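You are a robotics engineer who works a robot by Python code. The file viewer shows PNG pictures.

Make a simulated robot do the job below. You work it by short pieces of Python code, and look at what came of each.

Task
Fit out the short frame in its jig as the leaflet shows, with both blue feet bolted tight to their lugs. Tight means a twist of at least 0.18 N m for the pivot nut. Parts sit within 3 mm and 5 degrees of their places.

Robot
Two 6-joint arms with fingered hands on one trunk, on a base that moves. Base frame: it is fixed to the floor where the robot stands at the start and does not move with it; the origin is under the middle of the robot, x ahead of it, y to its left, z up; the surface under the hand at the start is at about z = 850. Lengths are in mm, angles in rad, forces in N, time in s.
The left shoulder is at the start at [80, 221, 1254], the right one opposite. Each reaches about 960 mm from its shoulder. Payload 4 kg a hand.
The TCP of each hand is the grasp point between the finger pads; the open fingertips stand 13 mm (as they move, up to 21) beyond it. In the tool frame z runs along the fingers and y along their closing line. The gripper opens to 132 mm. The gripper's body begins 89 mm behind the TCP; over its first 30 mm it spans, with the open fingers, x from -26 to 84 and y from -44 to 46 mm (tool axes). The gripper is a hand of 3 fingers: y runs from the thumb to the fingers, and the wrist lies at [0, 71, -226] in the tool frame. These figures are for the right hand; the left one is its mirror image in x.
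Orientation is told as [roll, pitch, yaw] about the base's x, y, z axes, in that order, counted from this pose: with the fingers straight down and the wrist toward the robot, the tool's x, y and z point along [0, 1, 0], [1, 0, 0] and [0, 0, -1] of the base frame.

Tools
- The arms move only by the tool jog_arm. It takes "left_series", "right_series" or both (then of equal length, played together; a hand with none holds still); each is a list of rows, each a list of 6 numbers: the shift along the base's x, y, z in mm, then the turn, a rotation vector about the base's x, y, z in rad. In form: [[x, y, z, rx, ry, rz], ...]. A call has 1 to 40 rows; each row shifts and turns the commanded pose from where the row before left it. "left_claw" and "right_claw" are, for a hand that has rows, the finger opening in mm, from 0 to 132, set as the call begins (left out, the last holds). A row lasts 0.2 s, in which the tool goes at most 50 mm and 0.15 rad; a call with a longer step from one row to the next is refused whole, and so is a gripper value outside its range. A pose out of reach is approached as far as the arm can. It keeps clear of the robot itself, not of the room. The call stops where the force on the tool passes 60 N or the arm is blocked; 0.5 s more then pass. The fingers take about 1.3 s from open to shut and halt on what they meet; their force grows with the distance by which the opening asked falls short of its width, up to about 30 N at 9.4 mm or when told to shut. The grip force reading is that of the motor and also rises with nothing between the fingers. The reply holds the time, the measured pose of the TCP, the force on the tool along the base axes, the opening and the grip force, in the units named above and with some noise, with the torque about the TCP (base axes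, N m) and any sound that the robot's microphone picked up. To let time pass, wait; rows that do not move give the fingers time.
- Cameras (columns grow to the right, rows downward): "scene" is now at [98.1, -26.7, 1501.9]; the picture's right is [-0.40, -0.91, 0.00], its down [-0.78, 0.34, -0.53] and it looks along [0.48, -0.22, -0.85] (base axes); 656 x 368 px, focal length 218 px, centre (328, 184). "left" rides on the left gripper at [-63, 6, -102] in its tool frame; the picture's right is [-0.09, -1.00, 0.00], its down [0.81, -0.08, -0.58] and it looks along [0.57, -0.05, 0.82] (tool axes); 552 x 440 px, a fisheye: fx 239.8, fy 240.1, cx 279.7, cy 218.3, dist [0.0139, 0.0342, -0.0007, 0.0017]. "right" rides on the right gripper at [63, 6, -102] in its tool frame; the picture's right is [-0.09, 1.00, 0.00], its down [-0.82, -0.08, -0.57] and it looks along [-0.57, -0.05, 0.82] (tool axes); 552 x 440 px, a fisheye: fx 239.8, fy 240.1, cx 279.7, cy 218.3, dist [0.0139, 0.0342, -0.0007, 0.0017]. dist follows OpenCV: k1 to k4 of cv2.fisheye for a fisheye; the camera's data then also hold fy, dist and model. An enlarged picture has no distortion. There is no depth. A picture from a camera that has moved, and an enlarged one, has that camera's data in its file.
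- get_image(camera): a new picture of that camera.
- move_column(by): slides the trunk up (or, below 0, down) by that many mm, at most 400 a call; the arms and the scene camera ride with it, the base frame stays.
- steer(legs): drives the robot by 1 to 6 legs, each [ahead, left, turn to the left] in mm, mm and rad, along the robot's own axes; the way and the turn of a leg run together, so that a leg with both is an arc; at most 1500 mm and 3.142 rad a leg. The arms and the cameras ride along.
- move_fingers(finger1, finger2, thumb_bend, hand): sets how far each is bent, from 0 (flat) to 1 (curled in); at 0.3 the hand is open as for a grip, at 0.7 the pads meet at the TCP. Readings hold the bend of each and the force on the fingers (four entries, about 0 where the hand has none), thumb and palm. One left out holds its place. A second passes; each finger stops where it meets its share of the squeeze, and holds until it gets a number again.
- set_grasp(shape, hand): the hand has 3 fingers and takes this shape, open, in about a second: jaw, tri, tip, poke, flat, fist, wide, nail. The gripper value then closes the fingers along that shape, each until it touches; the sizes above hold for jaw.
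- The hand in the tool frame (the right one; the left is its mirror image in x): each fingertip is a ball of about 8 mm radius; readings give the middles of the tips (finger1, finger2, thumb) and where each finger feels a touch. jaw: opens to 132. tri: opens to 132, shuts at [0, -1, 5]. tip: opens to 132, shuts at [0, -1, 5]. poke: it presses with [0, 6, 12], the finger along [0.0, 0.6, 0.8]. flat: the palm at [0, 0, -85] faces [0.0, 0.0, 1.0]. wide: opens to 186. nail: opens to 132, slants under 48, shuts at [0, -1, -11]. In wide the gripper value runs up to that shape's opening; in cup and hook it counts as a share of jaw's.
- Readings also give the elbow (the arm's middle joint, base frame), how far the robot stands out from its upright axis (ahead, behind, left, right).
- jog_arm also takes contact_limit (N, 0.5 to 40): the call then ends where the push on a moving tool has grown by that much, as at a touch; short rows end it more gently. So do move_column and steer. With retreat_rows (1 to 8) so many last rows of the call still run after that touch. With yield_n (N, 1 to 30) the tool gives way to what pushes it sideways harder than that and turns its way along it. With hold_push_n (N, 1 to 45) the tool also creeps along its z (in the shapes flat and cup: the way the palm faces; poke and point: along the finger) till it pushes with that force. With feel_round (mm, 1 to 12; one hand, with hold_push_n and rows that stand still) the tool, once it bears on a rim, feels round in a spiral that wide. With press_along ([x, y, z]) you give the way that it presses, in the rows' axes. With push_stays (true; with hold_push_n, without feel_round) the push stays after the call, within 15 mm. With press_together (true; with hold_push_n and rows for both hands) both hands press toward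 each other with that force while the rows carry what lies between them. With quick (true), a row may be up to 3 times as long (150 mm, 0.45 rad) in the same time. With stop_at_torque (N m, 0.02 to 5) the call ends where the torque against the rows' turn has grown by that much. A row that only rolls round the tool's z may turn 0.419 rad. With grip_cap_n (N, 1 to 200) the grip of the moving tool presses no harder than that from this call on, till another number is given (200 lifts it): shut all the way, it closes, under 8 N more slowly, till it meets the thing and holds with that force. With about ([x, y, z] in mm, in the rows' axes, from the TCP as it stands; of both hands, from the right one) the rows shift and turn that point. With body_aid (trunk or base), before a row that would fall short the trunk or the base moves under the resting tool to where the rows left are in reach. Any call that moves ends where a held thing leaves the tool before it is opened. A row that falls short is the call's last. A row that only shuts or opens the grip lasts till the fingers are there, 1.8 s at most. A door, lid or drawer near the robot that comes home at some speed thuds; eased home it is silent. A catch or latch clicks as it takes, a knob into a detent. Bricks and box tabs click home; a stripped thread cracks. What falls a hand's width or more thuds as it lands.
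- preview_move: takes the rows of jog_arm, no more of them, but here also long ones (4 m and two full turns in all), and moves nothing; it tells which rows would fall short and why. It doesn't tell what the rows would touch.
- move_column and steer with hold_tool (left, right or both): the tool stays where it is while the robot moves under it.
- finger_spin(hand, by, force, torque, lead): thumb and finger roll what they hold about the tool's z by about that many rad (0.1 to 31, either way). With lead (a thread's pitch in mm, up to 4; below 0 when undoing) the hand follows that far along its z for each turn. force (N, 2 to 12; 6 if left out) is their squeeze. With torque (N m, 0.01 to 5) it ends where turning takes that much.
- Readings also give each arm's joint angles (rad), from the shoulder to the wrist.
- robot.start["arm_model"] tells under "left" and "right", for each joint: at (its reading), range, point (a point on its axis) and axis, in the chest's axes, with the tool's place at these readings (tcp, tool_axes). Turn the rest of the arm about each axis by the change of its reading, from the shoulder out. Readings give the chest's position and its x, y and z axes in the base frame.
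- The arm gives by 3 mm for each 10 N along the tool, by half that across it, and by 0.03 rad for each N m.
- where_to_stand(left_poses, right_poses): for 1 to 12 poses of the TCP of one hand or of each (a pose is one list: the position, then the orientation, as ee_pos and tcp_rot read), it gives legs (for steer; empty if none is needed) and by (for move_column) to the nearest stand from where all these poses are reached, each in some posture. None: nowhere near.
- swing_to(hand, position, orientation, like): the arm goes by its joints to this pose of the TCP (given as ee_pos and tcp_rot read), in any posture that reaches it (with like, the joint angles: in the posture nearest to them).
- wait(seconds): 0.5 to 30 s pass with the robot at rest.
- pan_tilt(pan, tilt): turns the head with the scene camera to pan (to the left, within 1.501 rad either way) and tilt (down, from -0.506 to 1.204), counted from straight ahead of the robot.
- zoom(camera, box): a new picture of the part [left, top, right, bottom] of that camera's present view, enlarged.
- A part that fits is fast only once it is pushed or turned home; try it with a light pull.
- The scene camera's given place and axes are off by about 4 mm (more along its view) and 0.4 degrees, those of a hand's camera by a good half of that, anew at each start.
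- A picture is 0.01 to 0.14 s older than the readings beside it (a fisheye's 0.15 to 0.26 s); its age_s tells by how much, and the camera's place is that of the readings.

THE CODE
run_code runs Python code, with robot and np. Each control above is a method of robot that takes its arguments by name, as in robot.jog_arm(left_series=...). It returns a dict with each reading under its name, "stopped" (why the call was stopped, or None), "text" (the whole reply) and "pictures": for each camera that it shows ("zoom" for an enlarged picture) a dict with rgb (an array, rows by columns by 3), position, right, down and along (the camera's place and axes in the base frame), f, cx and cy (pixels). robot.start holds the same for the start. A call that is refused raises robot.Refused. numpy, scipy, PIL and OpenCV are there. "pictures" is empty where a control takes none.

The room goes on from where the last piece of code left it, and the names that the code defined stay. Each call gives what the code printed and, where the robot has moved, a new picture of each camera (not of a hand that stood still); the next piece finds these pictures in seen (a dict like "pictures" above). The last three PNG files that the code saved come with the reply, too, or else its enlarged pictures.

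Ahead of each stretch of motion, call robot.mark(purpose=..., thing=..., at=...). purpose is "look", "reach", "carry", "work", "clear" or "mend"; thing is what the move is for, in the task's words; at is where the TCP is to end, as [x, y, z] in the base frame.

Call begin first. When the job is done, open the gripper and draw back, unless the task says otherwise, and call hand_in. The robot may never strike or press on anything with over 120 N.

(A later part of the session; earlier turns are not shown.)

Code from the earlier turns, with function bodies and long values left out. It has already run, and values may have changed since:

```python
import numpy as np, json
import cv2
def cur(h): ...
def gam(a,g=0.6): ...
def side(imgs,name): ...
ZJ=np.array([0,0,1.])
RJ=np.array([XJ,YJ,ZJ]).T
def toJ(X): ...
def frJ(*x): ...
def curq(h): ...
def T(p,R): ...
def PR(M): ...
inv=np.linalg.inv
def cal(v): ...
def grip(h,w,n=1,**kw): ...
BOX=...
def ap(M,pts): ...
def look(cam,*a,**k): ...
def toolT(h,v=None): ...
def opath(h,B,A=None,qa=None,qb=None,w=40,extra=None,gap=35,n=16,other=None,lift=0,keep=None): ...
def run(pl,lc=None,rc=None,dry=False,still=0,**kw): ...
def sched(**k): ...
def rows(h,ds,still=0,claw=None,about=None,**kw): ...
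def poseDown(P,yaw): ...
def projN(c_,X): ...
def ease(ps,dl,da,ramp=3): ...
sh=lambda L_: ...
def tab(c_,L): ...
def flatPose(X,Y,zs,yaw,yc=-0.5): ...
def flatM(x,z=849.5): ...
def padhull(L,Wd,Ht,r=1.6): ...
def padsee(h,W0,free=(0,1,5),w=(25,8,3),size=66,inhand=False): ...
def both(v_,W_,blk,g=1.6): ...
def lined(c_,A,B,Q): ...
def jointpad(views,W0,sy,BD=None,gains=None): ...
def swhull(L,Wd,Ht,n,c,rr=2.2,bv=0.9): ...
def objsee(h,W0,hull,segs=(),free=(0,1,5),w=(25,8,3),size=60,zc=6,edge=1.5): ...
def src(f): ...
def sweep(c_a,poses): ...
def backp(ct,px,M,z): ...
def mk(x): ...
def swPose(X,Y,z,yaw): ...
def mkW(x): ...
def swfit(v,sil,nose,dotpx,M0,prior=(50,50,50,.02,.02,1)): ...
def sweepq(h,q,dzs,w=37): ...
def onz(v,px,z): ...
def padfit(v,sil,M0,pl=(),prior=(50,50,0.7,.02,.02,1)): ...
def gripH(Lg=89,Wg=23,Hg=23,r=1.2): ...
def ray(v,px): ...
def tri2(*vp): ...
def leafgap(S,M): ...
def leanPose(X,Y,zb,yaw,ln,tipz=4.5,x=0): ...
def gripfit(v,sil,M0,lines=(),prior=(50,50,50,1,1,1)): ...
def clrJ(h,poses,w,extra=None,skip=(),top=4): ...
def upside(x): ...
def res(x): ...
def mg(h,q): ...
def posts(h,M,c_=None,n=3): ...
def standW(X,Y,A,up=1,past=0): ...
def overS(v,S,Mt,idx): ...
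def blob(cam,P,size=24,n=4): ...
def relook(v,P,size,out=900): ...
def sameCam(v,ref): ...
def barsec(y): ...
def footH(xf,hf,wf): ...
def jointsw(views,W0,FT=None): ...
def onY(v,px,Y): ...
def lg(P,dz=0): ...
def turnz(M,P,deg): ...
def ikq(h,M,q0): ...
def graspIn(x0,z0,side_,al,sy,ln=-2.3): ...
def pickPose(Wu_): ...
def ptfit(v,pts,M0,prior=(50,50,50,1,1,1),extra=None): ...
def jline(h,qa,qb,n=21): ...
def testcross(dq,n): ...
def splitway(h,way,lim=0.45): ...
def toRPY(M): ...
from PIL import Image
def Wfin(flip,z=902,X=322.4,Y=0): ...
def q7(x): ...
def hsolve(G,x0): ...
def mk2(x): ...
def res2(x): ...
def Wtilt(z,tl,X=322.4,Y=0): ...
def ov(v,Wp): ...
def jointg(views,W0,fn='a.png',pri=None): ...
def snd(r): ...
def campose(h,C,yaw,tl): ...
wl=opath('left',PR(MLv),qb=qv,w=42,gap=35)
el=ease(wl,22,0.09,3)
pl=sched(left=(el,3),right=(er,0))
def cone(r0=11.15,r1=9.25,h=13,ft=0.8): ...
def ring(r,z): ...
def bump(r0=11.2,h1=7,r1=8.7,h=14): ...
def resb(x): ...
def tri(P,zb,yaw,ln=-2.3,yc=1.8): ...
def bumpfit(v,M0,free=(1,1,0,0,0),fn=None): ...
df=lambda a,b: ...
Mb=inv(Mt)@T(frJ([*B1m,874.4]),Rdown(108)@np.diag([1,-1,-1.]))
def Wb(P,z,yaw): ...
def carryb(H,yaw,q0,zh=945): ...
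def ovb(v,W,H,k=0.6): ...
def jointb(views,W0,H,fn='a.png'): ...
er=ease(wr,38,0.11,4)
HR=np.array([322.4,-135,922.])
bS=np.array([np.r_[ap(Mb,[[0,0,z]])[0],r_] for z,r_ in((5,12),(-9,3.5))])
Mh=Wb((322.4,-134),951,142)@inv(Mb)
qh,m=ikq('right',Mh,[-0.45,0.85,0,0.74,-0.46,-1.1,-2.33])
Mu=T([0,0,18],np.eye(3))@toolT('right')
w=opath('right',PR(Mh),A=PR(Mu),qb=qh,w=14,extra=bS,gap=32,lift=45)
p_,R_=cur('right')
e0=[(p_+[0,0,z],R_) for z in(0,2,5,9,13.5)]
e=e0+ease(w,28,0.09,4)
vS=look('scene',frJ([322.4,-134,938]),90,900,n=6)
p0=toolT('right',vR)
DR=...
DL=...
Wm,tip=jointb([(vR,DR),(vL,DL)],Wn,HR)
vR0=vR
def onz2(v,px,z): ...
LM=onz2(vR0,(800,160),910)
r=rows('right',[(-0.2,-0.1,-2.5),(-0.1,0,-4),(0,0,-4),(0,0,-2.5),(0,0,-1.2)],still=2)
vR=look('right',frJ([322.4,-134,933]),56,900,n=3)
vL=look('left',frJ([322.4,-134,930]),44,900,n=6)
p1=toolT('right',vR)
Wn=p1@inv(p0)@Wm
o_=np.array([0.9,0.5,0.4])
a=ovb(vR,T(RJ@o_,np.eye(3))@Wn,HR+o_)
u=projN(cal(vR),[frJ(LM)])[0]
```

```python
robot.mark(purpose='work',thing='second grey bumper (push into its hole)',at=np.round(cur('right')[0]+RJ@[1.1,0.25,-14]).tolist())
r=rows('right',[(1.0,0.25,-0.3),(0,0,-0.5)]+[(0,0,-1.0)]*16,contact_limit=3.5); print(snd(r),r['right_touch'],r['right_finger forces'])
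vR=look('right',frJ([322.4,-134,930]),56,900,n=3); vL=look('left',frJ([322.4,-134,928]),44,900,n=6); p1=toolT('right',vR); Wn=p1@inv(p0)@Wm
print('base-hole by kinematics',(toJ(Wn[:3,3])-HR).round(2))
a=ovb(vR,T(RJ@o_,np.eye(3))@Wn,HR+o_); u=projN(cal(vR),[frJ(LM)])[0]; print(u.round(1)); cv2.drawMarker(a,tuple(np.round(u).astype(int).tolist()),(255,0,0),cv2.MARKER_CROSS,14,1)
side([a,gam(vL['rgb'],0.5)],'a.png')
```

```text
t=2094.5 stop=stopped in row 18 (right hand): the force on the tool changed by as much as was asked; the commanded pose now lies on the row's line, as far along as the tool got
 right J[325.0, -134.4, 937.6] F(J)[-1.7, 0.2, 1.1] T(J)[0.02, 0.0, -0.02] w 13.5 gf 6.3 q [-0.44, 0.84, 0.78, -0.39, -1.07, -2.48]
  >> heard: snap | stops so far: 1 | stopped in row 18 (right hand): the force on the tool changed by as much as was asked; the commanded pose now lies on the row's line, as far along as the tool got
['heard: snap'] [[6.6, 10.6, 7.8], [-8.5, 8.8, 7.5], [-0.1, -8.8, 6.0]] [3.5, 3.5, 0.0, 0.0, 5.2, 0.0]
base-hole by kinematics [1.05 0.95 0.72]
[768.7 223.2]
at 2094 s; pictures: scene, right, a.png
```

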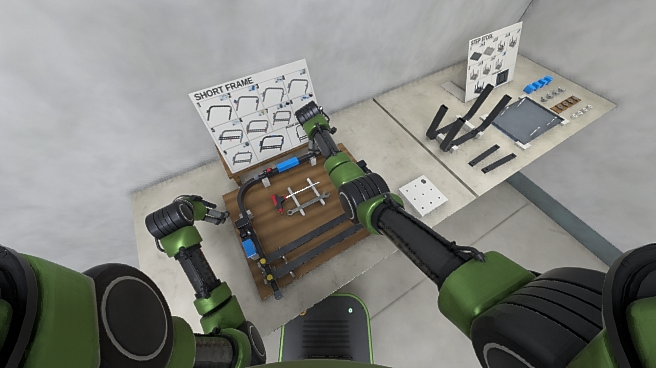

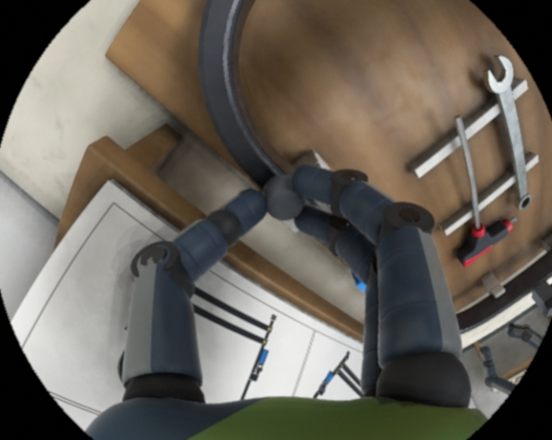

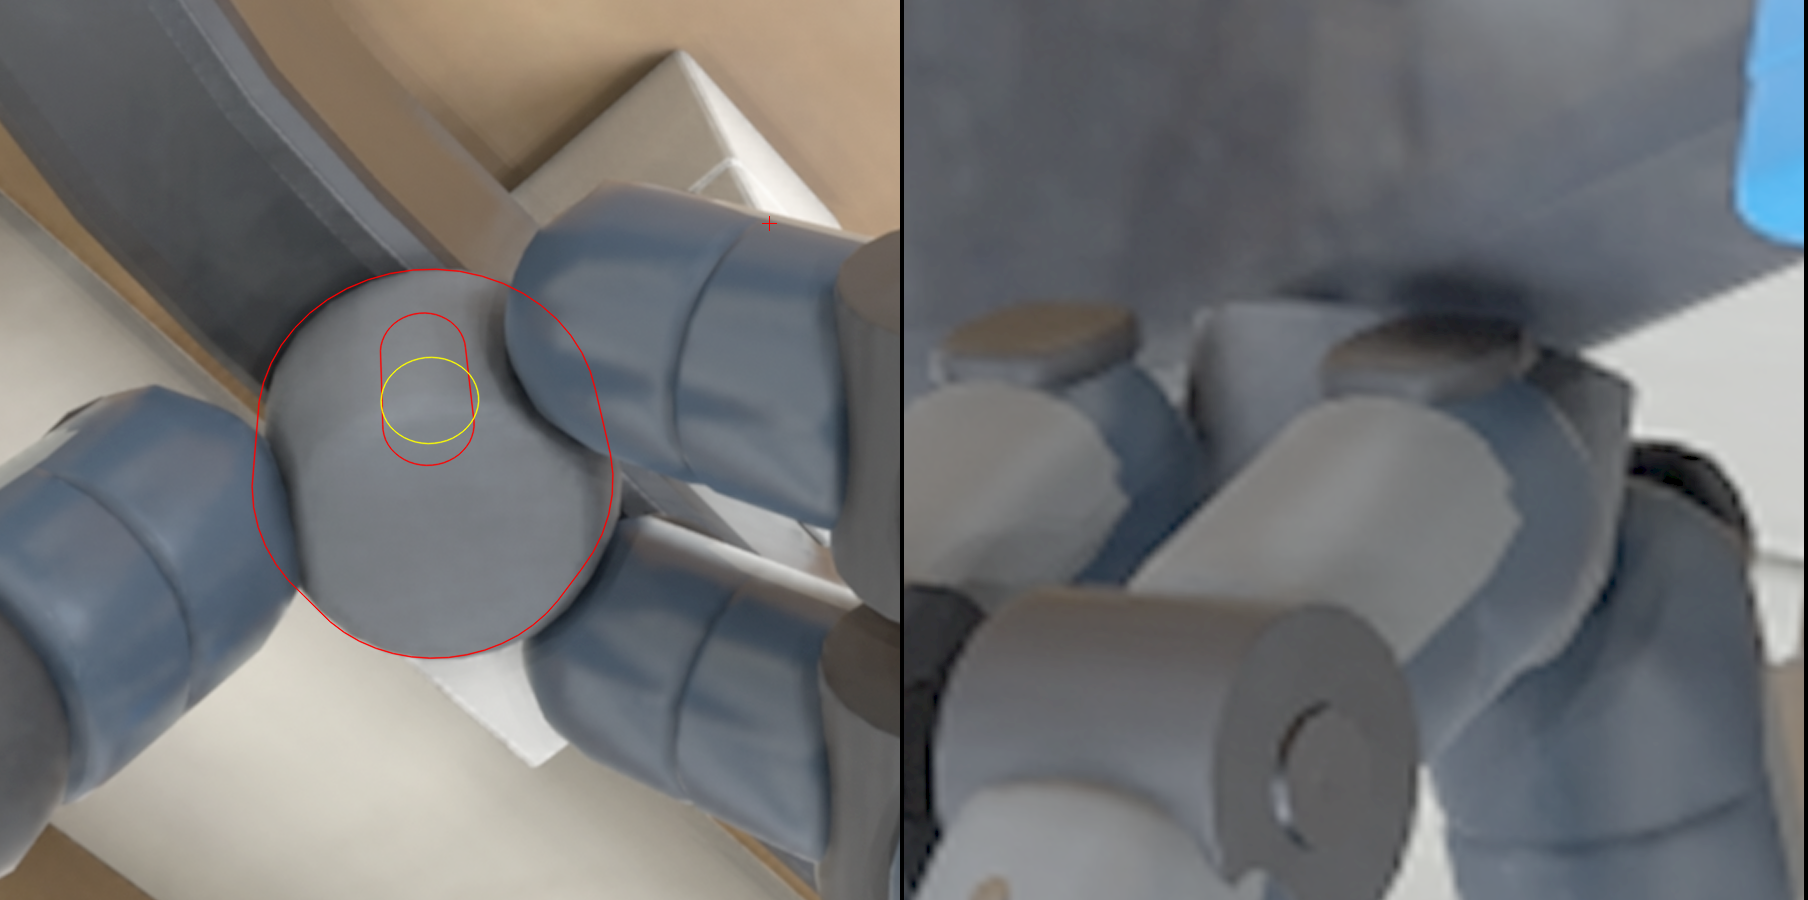

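```python
a=gam(vL['rgb'],0.5)
robot.mark(purpose='work',thing='second grey bumper (light pull to check)',at=np.round(cur('right')[0]+[0,0,2.4]).tolist())
r=rows('right',[(-0.2,0,0.8)]*2+[(0,0,0.8)],still=3); print(snd(r),r['right_touch'],r['right_finger forces'])
vL=look('left',frJ([322.4,-134,928]),44,900,n=6); side([a,gam(vL['rgb'],0.5)],'a.png')
```

```text
t=2095.8 stop=None
 right J[325.3, -135.9, 940.1] F(J)[0.1, 0.0, -1.1] T(J)[-0.0, -0.04, -0.02] w 12.5 gf 6.1 q [-0.44, 0.83, 0.8, -0.39, -1.08, -2.48]
  >> stops so far: 1
[] [[7.5, 9.1, 7.7], [-8.3, 8.8, 8.0], [0.2, -8.6, 5.3]] [1.8, 2.7, 0.0, 0.0, 4.1, 0.0]
at 2096 s; pictures: scene, a.png
```

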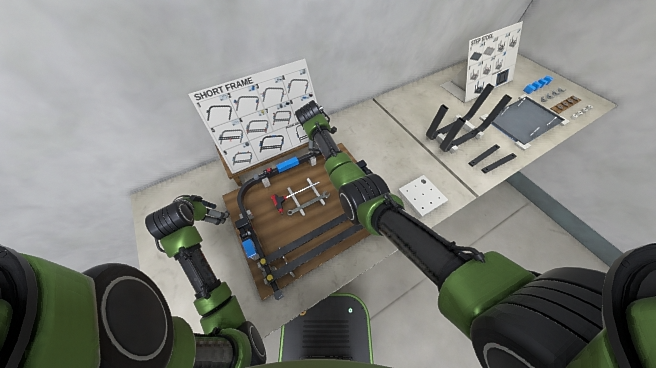

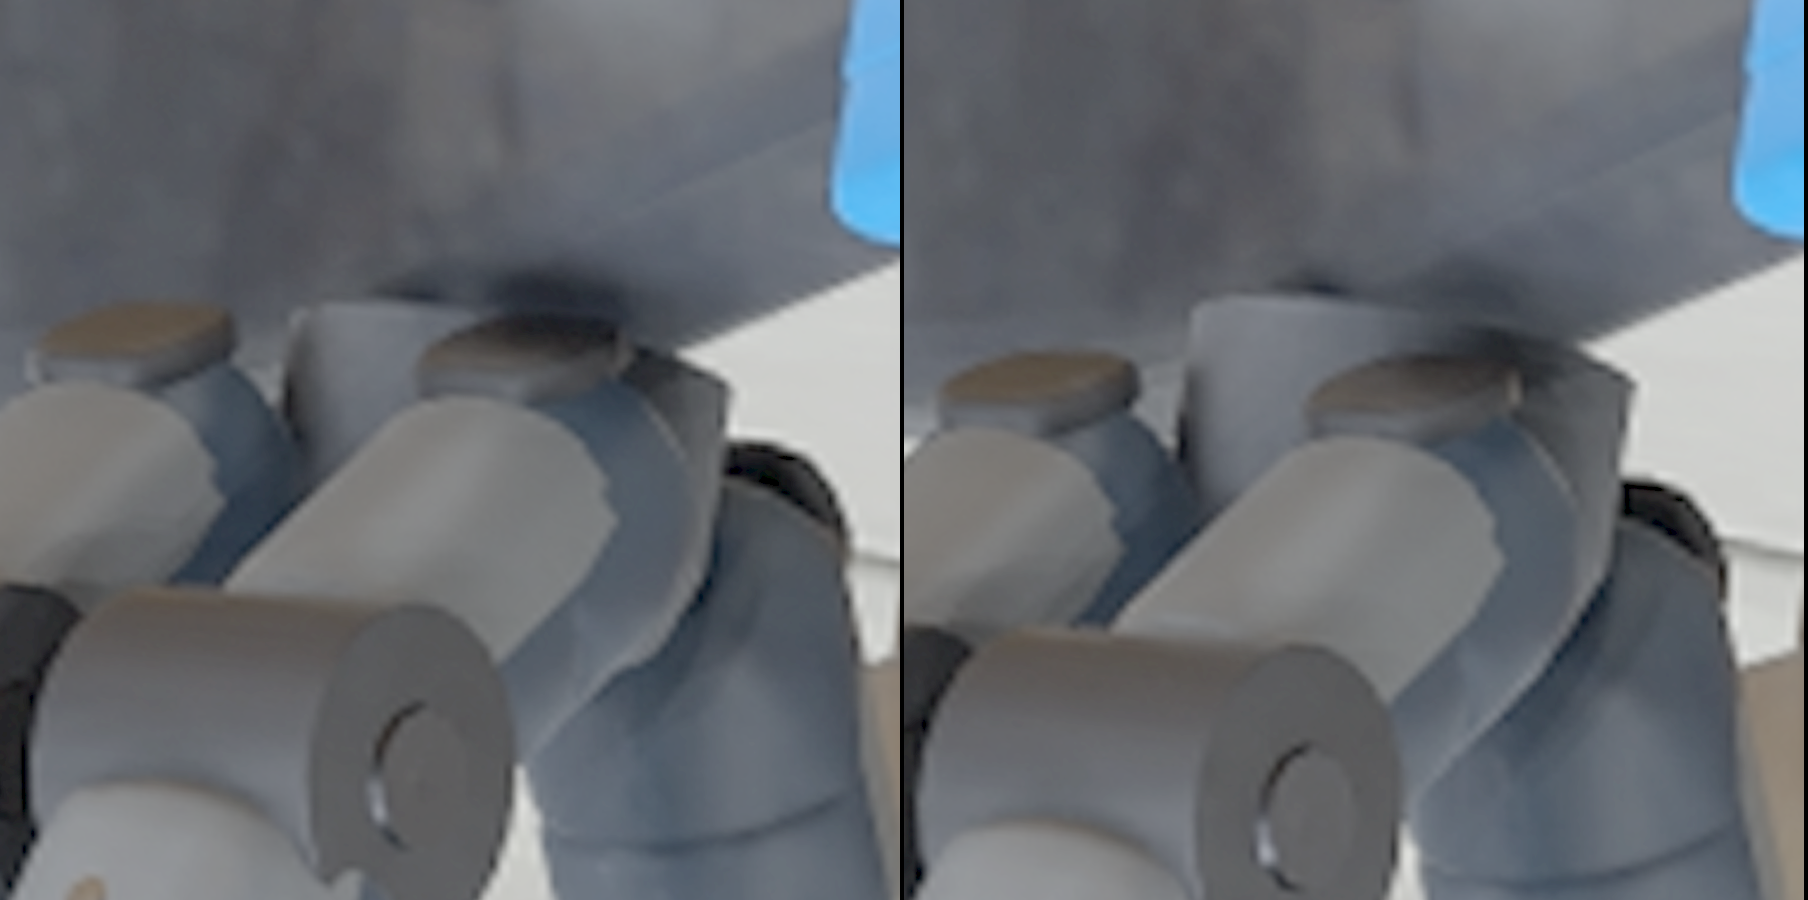

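```python
BOX['bumpR']=([311,-146,922],[333.5,-124,936]); BOX.pop('bumpers')
MRe=poseDown([110,-430,1060],112); qre,m=ikq('right',MRe,[0.1,0.4,0,1.5,-0.3,-1.4,-2.6]); print(m)
MLe=campose('left',[200,470,1140],190,12); qle,m=ikq('left',MLe,curq('left')); print(m,toJ(MLe[:3,3]).round())
MR=toolT('right'); Mu=T(RJ@[-1.0,0,26],np.eye(3))@MR
wr=[cur('right')]+opath('right',PR(MRe),A=PR(Mu),qb=qre,w=36,gap=50,lift=15); clrJ('right',wr[1:],36)
wl=opath('left',PR(MLe),qb=qle,w=42,gap=45); clrJ('left',wl,42)
er=ease(wr,34,0.11,4); el=ease(wl,16,0.09,3); pl=sched(left=(el,2),right=(er,0))
if run(pl,dry=True):
    robot.mark(purpose='clear',thing='finished frame',at=MRe[:3,3].round().tolist())
    r=grip('right',34,1)
    if max(r['right_finger forces'])<1.5: r=run(pl,still=2)
```

```text
0.33
-0.4 [ 220.  389. 1053.]
 clear right [('bumpR', (20.2, 0, 28)), ('topbar', (30.9, 0, 14)), ('tubeR', (61.7, 7, 28)), ('grip', (64.5, 0, 14))] leaflet (17.4, 28)
Traceback (most recent call last):
  File "code792", line 6, in <module>
    wl=opath('left',PR(MLe),qb=qle,w=42,gap=45); clrJ('left',wl,42)
  File "code61", line 25, in opath
    qb,e=ik(h,B[0],B[1],qb); assert e<3e-3,('goal out of reach',e,qb)
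                                    ^^^^^^
AssertionError: ('goal out of reach', np.float64(0.03957286449632528), array([ 0.79,  0.04,  0.  ,  2.4 ,  0.2 , -1.74, -3.  ]))
at 2096 s; pictures: none, as the robot has not moved
```

```python
v=look('scene',frJ([110,0,915]),680,1300,n=3,up=RJ@np.array([0.75,0,0.66])); Image.fromarray(gam(v['rgb'],0.75)).save('a.png')
va=look('scene',frJ([430,0,1050]),500,1500,n=3,up=RJ@np.array([0.5,0,0.86])); Image.fromarray(gam(va['rgb'],1.0)).save('b.png')
v1=look('scene',frJ([30,240,930]),300,950,n=3,up=RJ@np.array([0.75,0,0.66])); v2=look('scene',frJ([30,-240,930]),300,950,n=3,up=RJ@np.array([0.75,0,0.66])); side([gam(v1['rgb'],0.65),gam(v2['rgb'],0.65)],'c.png')
```

```text
at 2096 s; pictures: a.png, b.png, c.png
```

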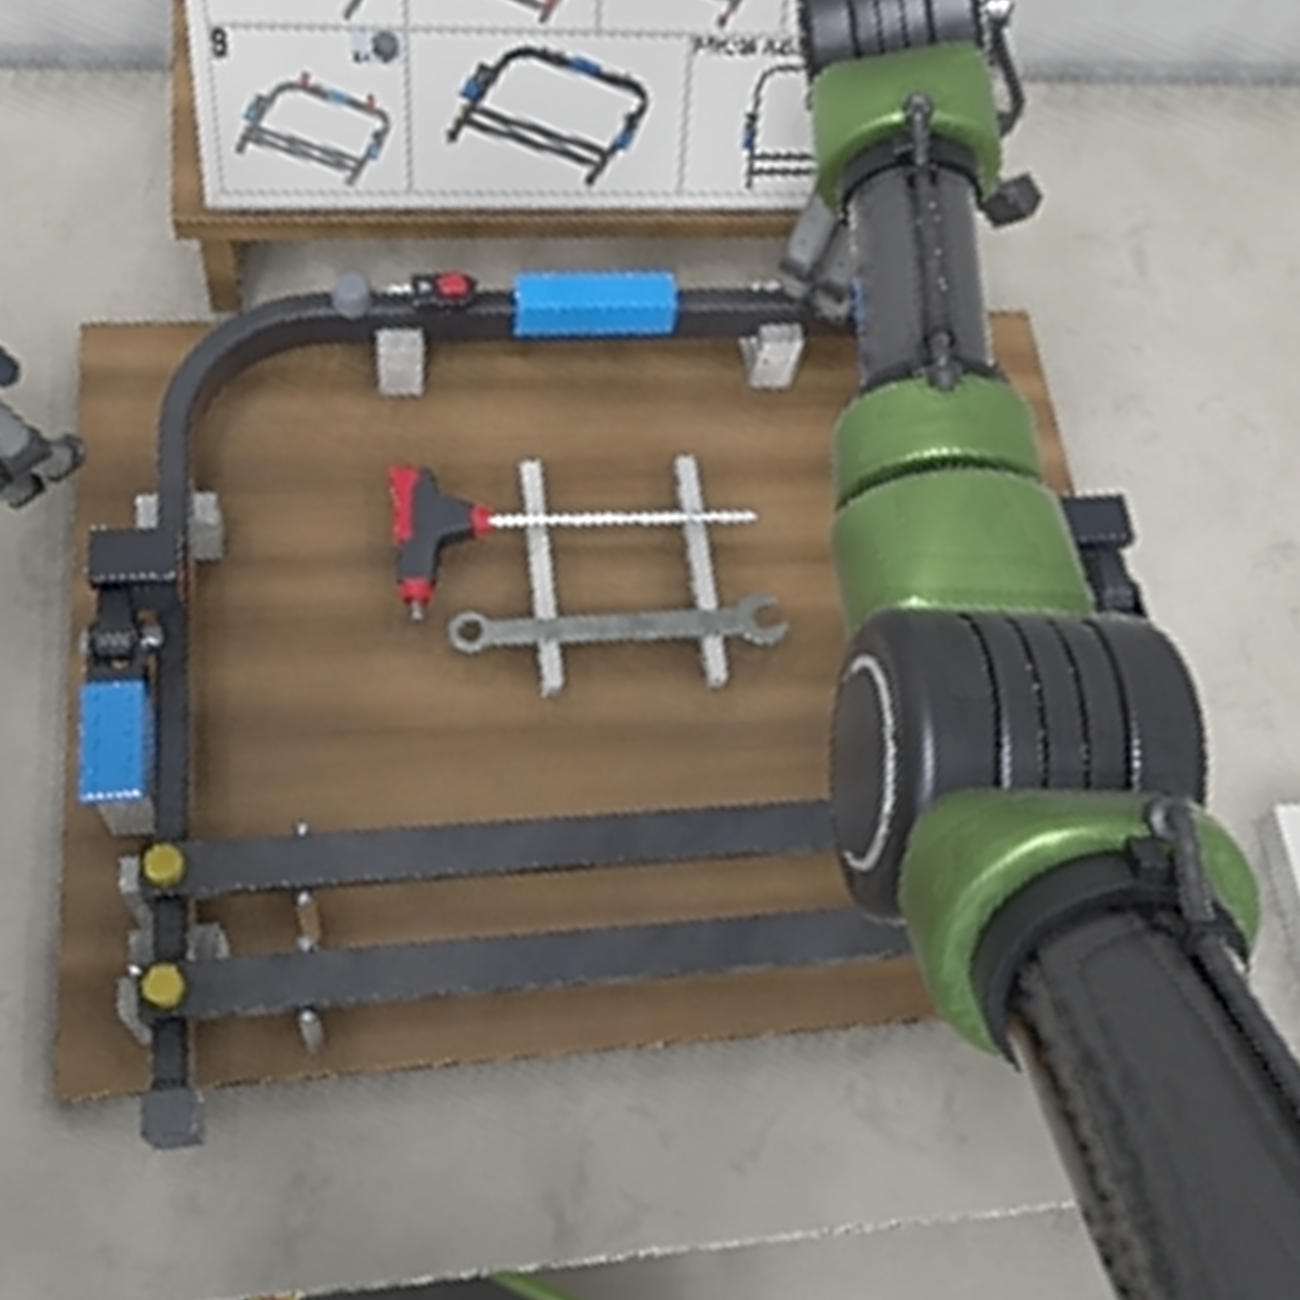

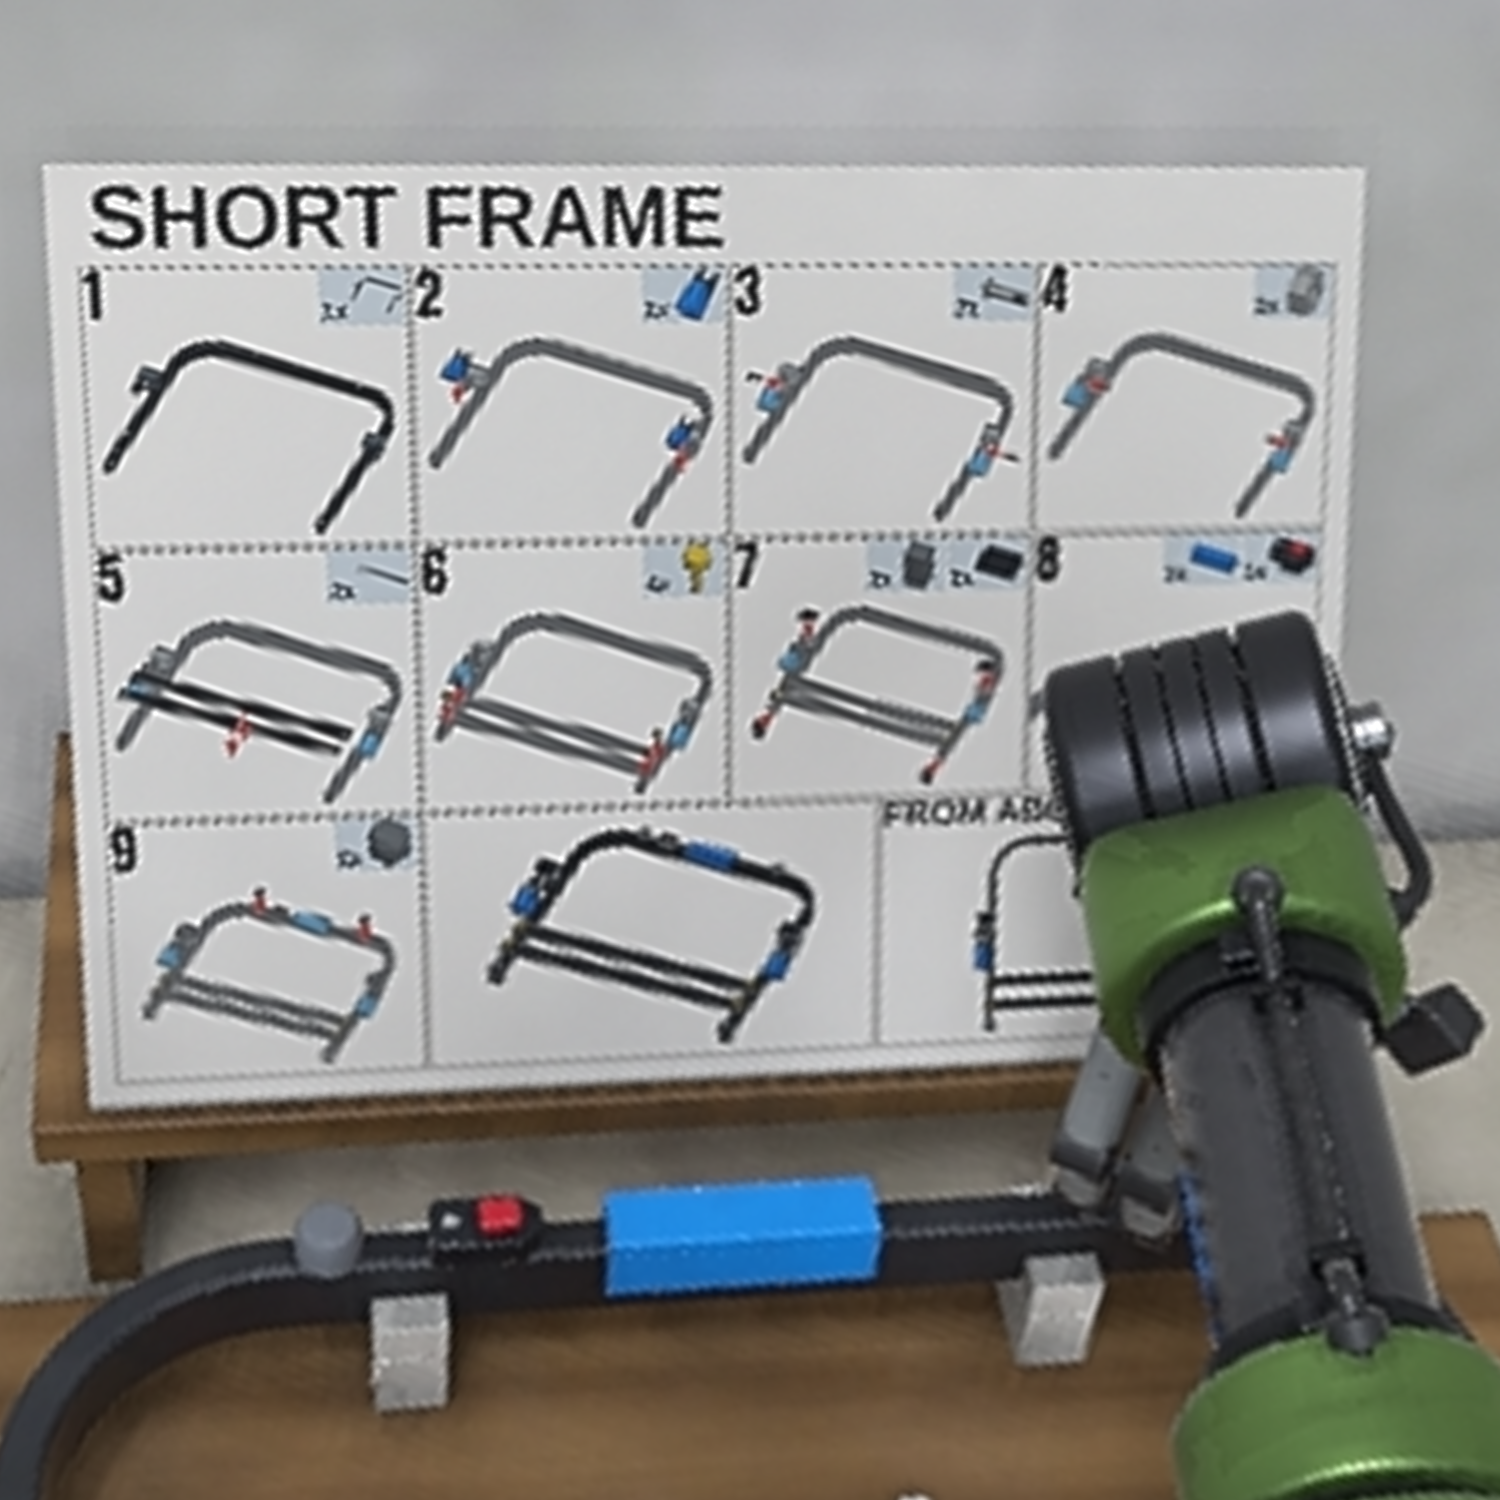

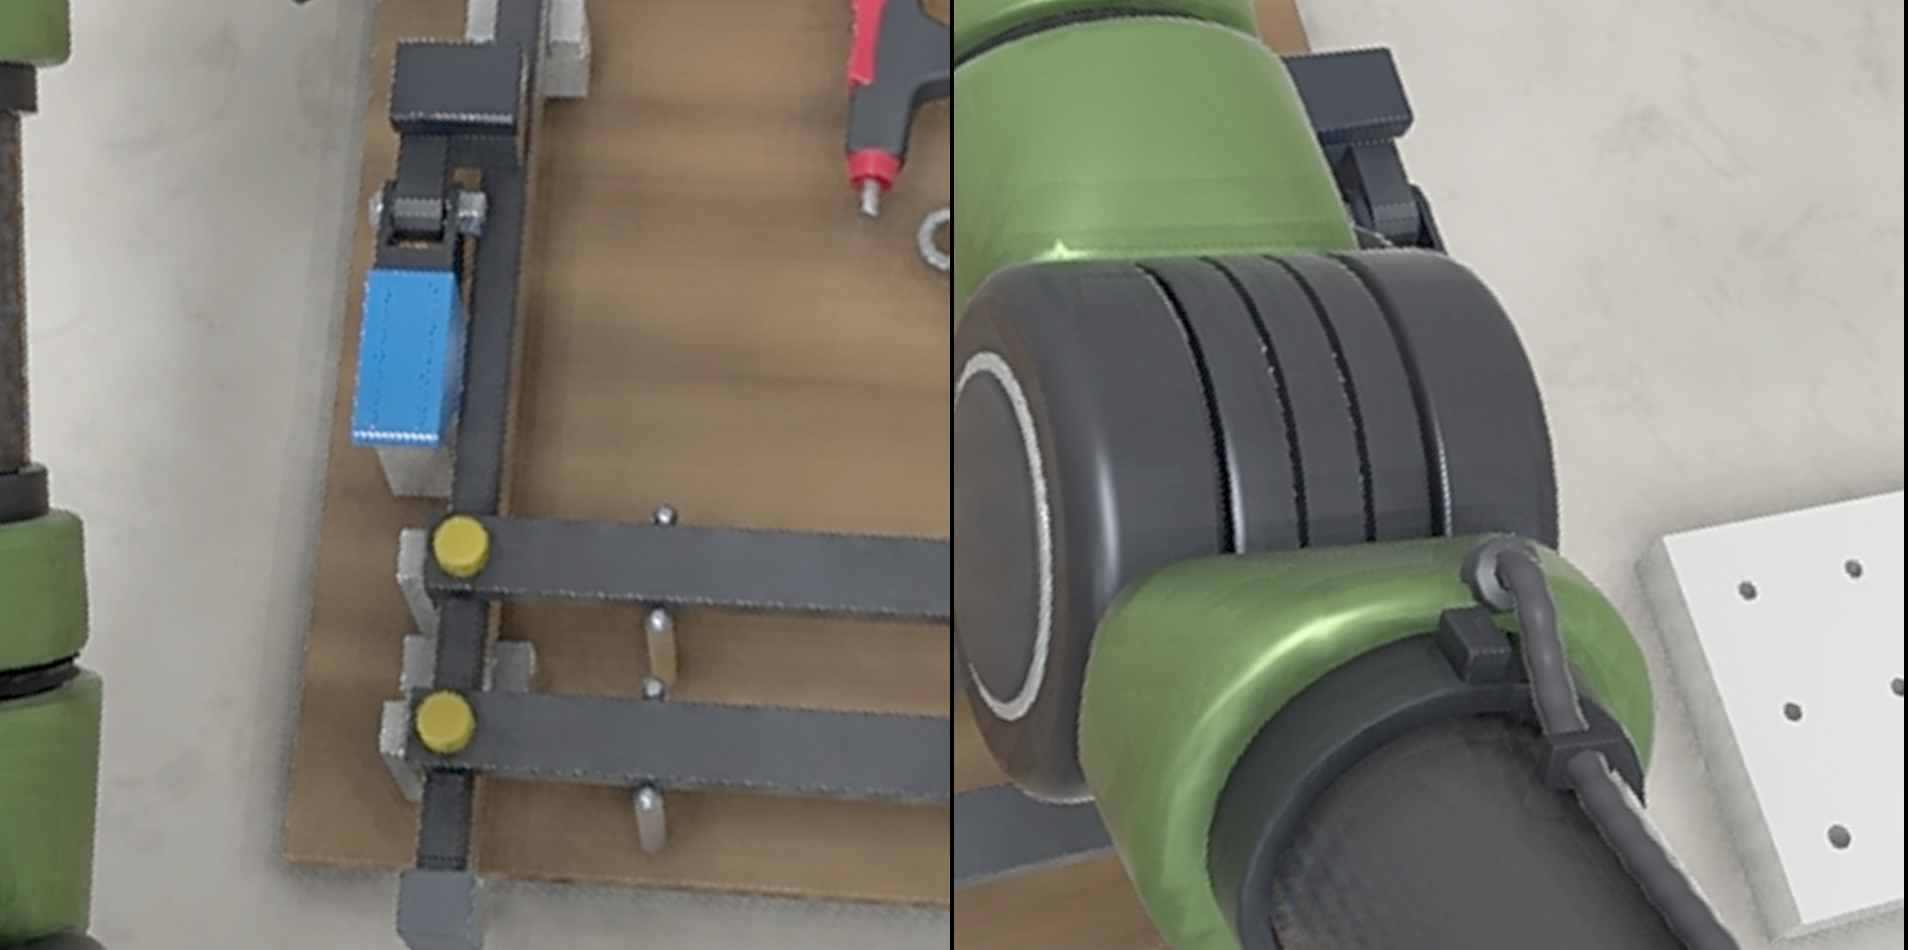

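```python
MLe=campose('left',[215,470,1125],218,18); qle,m=ikq('left',MLe,curq('left')); print(m,toJ(MLe[:3,3]).round())
assert m>0.15
wl=opath('left',PR(MLe),qb=qle,w=42,gap=45); clrJ('left',wl,42)
er=ease(wr,34,0.11,4); el=ease(wl,16,0.09,3); pl=sched(left=(el,2),right=(er,0))
if run(pl,dry=True):
    robot.mark(purpose='clear',thing='finished frame',at=MRe[:3,3].round().tolist())
    r=grip('right',34,1)
    if max(r['right_finger forces'])<1.5:
        r=run(pl,still=2)
        v=look('scene',frJ([110,0,915]),680,1300,n=3,up=RJ@np.array([0.75,0,0.66])); Image.fromarray(gam(v['rgb'],0.75)).save('a.png')
```

```text
0.27 [ 276.  402. 1047.]
 clear left [('padL', (30.6, 0, 20)), ('blockL', (37.0, 0, 20)), ('tubeL', (38.4, 0, 14)), ('lugL', (59.0, 0, 6))] leaflet (77.8, 28)
 left: 16 rows, ik err 0.0000, margins [1.13 0.24 0.27 2.78 0.38 0.39], end q [ 0.74  0.08  0.    2.3  -0.07 -1.63 -2.6 ], elbow zmin 1035
 right: 16 rows, ik err 0.0000, margins [1.43 1.09 0.71 2.47 0.47 0.33], end q [ 0.09  0.63  0.    1.51 -0.35 -1.53 -2.68], elbow zmin 1133
every row is in reach
t=2097.0 stop=None
 right J[324.8, -135.6, 940.3] F(J)[-0.6, -0.2, -0.2] T(J)[-0.04, 0.02, 0.05] w 33.5 gf 0.2 q [-0.44, 0.83, 0.8, -0.39, -1.08, -2.48]
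  >> stops so far: 1
  tips [[12.1, 23.8, 5.1], [-12.2, 25.1, 4.8], [0.5, -26.3, 3.3]] forces [0.0, 0.0, 0.1, 0.0, 0.0, 0.1]
 left: 16 rows, ik err 0.0000, margins [1.13 0.24 0.27 2.78 0.38 0.39], end q [ 0.74  0.08  0.    2.29 -0.07 -1.62 -2.6 ], elbow zmin 1035
 right: 16 rows, ik err 0.0000, margins [1.43 1.09 0.71 2.47 0.47 0.33], end q [ 0.09  0.63  0.    1.51 -0.35 -1.53 -2.68], elbow zmin 1133
t=2101.4 stop=None
 left J[277.0, 401.6, 1047.7] F(J)[-0.2, 0.4, 0.2] T(J)[-0.01, 0.01, -0.02] w 42.7 gf 0.1 q [0.74, 0.08, 2.3, -0.07, -1.64, -2.6]
 right J[108.3, -428.9, 1059.5] F(J)[0.1, -0.3, 0.1] T(J)[0.01, -0.01, -0.01] w 34.2 gf 0.0 q [0.09, 0.63, 1.53, -0.35, -1.54, -2.68]
  >> stops so far: 1
  left J [ 277.   401.6 1047.7]  miss(J) [ 1.  -0.   0.2] rot miss [3. 4. 1.]
  right J [ 108.3 -428.9 1059.5]  miss(J) [-1.7  1.1 -0.5] rot miss [-0.  0. -1.]
at 2101 s; pictures: scene, right, left, a.png
```

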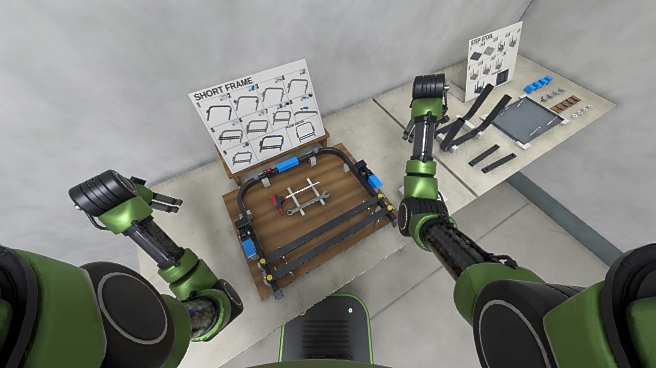

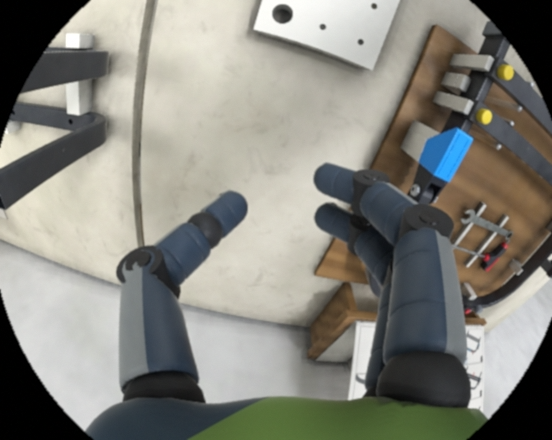

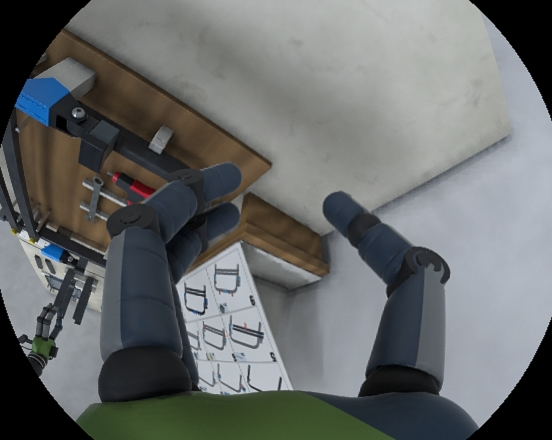

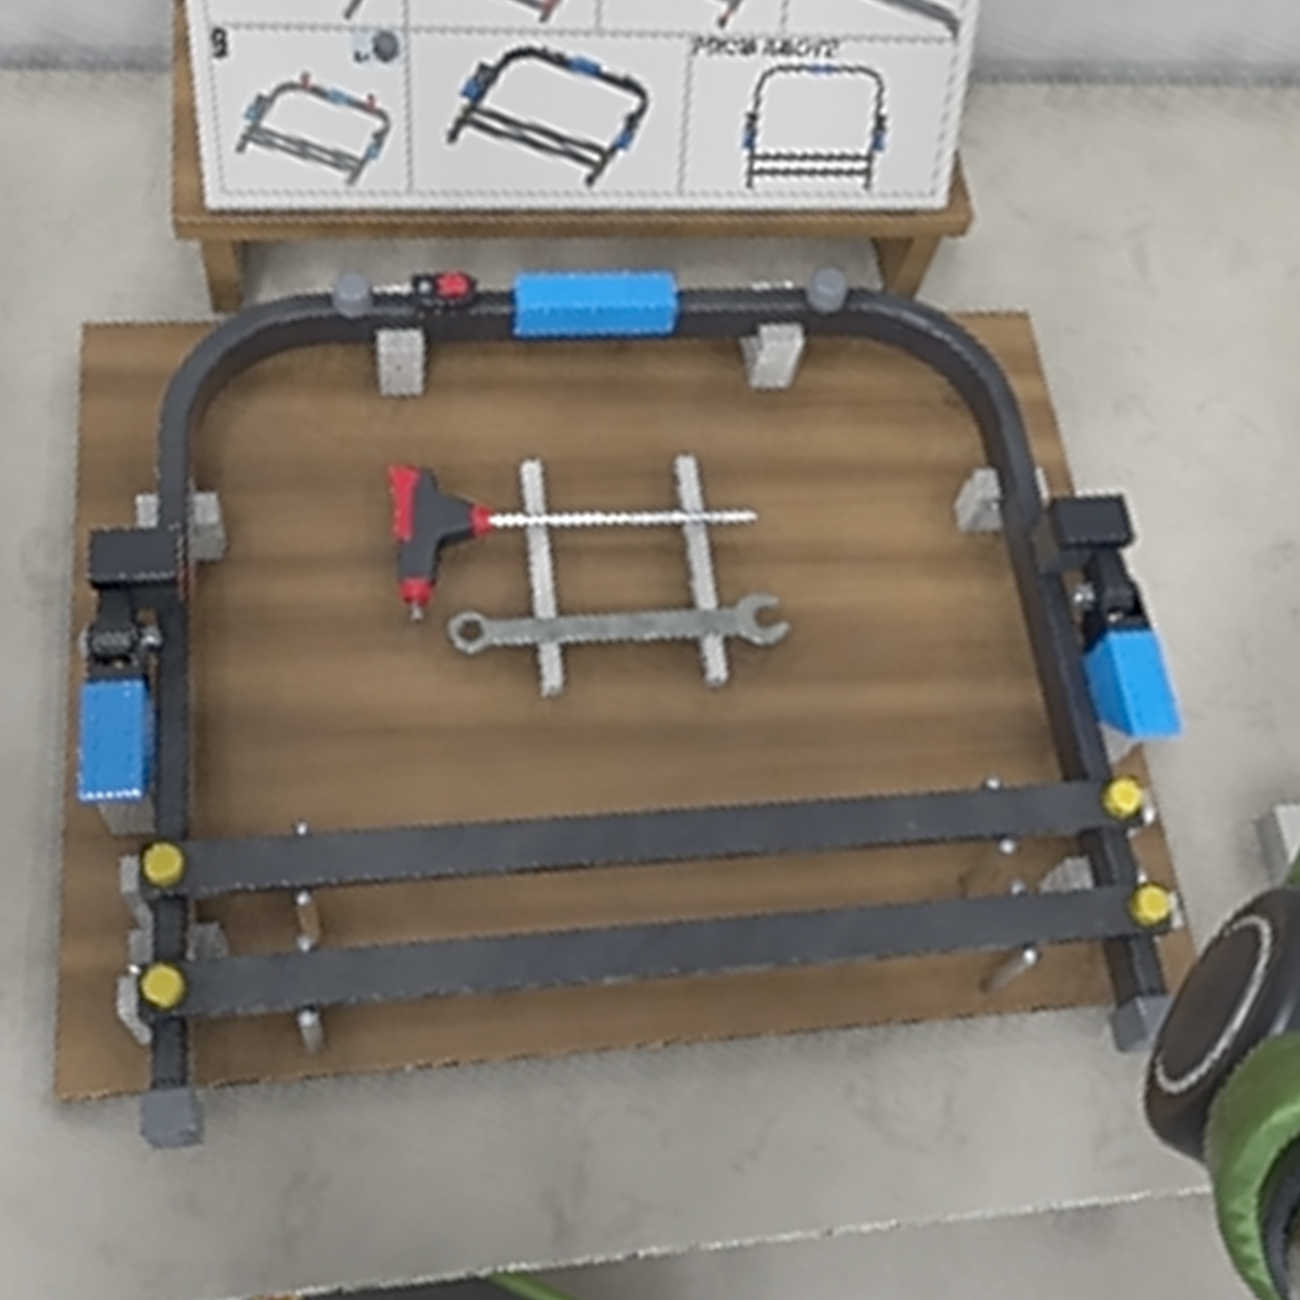

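```python
up_v=RJ@np.array([0.75,0,0.66])
a=look('scene',frJ([322.4,40,928]),150,900,n=4,up=up_v); b=look('scene',frJ([322.4,-135,928]),70,900,n=4,up=up_v)
side([gam(a['rgb'],0.65),ovb(b,Wb(HR,922,0),HR)],'a.png')
a=look('scene',frJ([425,-150,1045]),130,900,n=4,up=RJ@np.array([0.5,0,0.86])); b=look('scene',frJ([388,-110,985]),130,900,n=4,up=RJ@np.array([0.5,0,0.86])); side([a['rgb'],b['rgb']],'b.png')
a=look('left',frJ([95,255,938]),150,620,n=3,up=ZJ); b=look('right',frJ([75,-255,938]),130,620,n=3,up=ZJ); c=look('scene',frJ([105,-248,938]),110,620,n=4,up=up_v); side([gam(x['rgb'],0.6) for x in(a,b,c)],'c.png')
```

```text
at 2101 s; pictures: a.png, b.png, c.png
```

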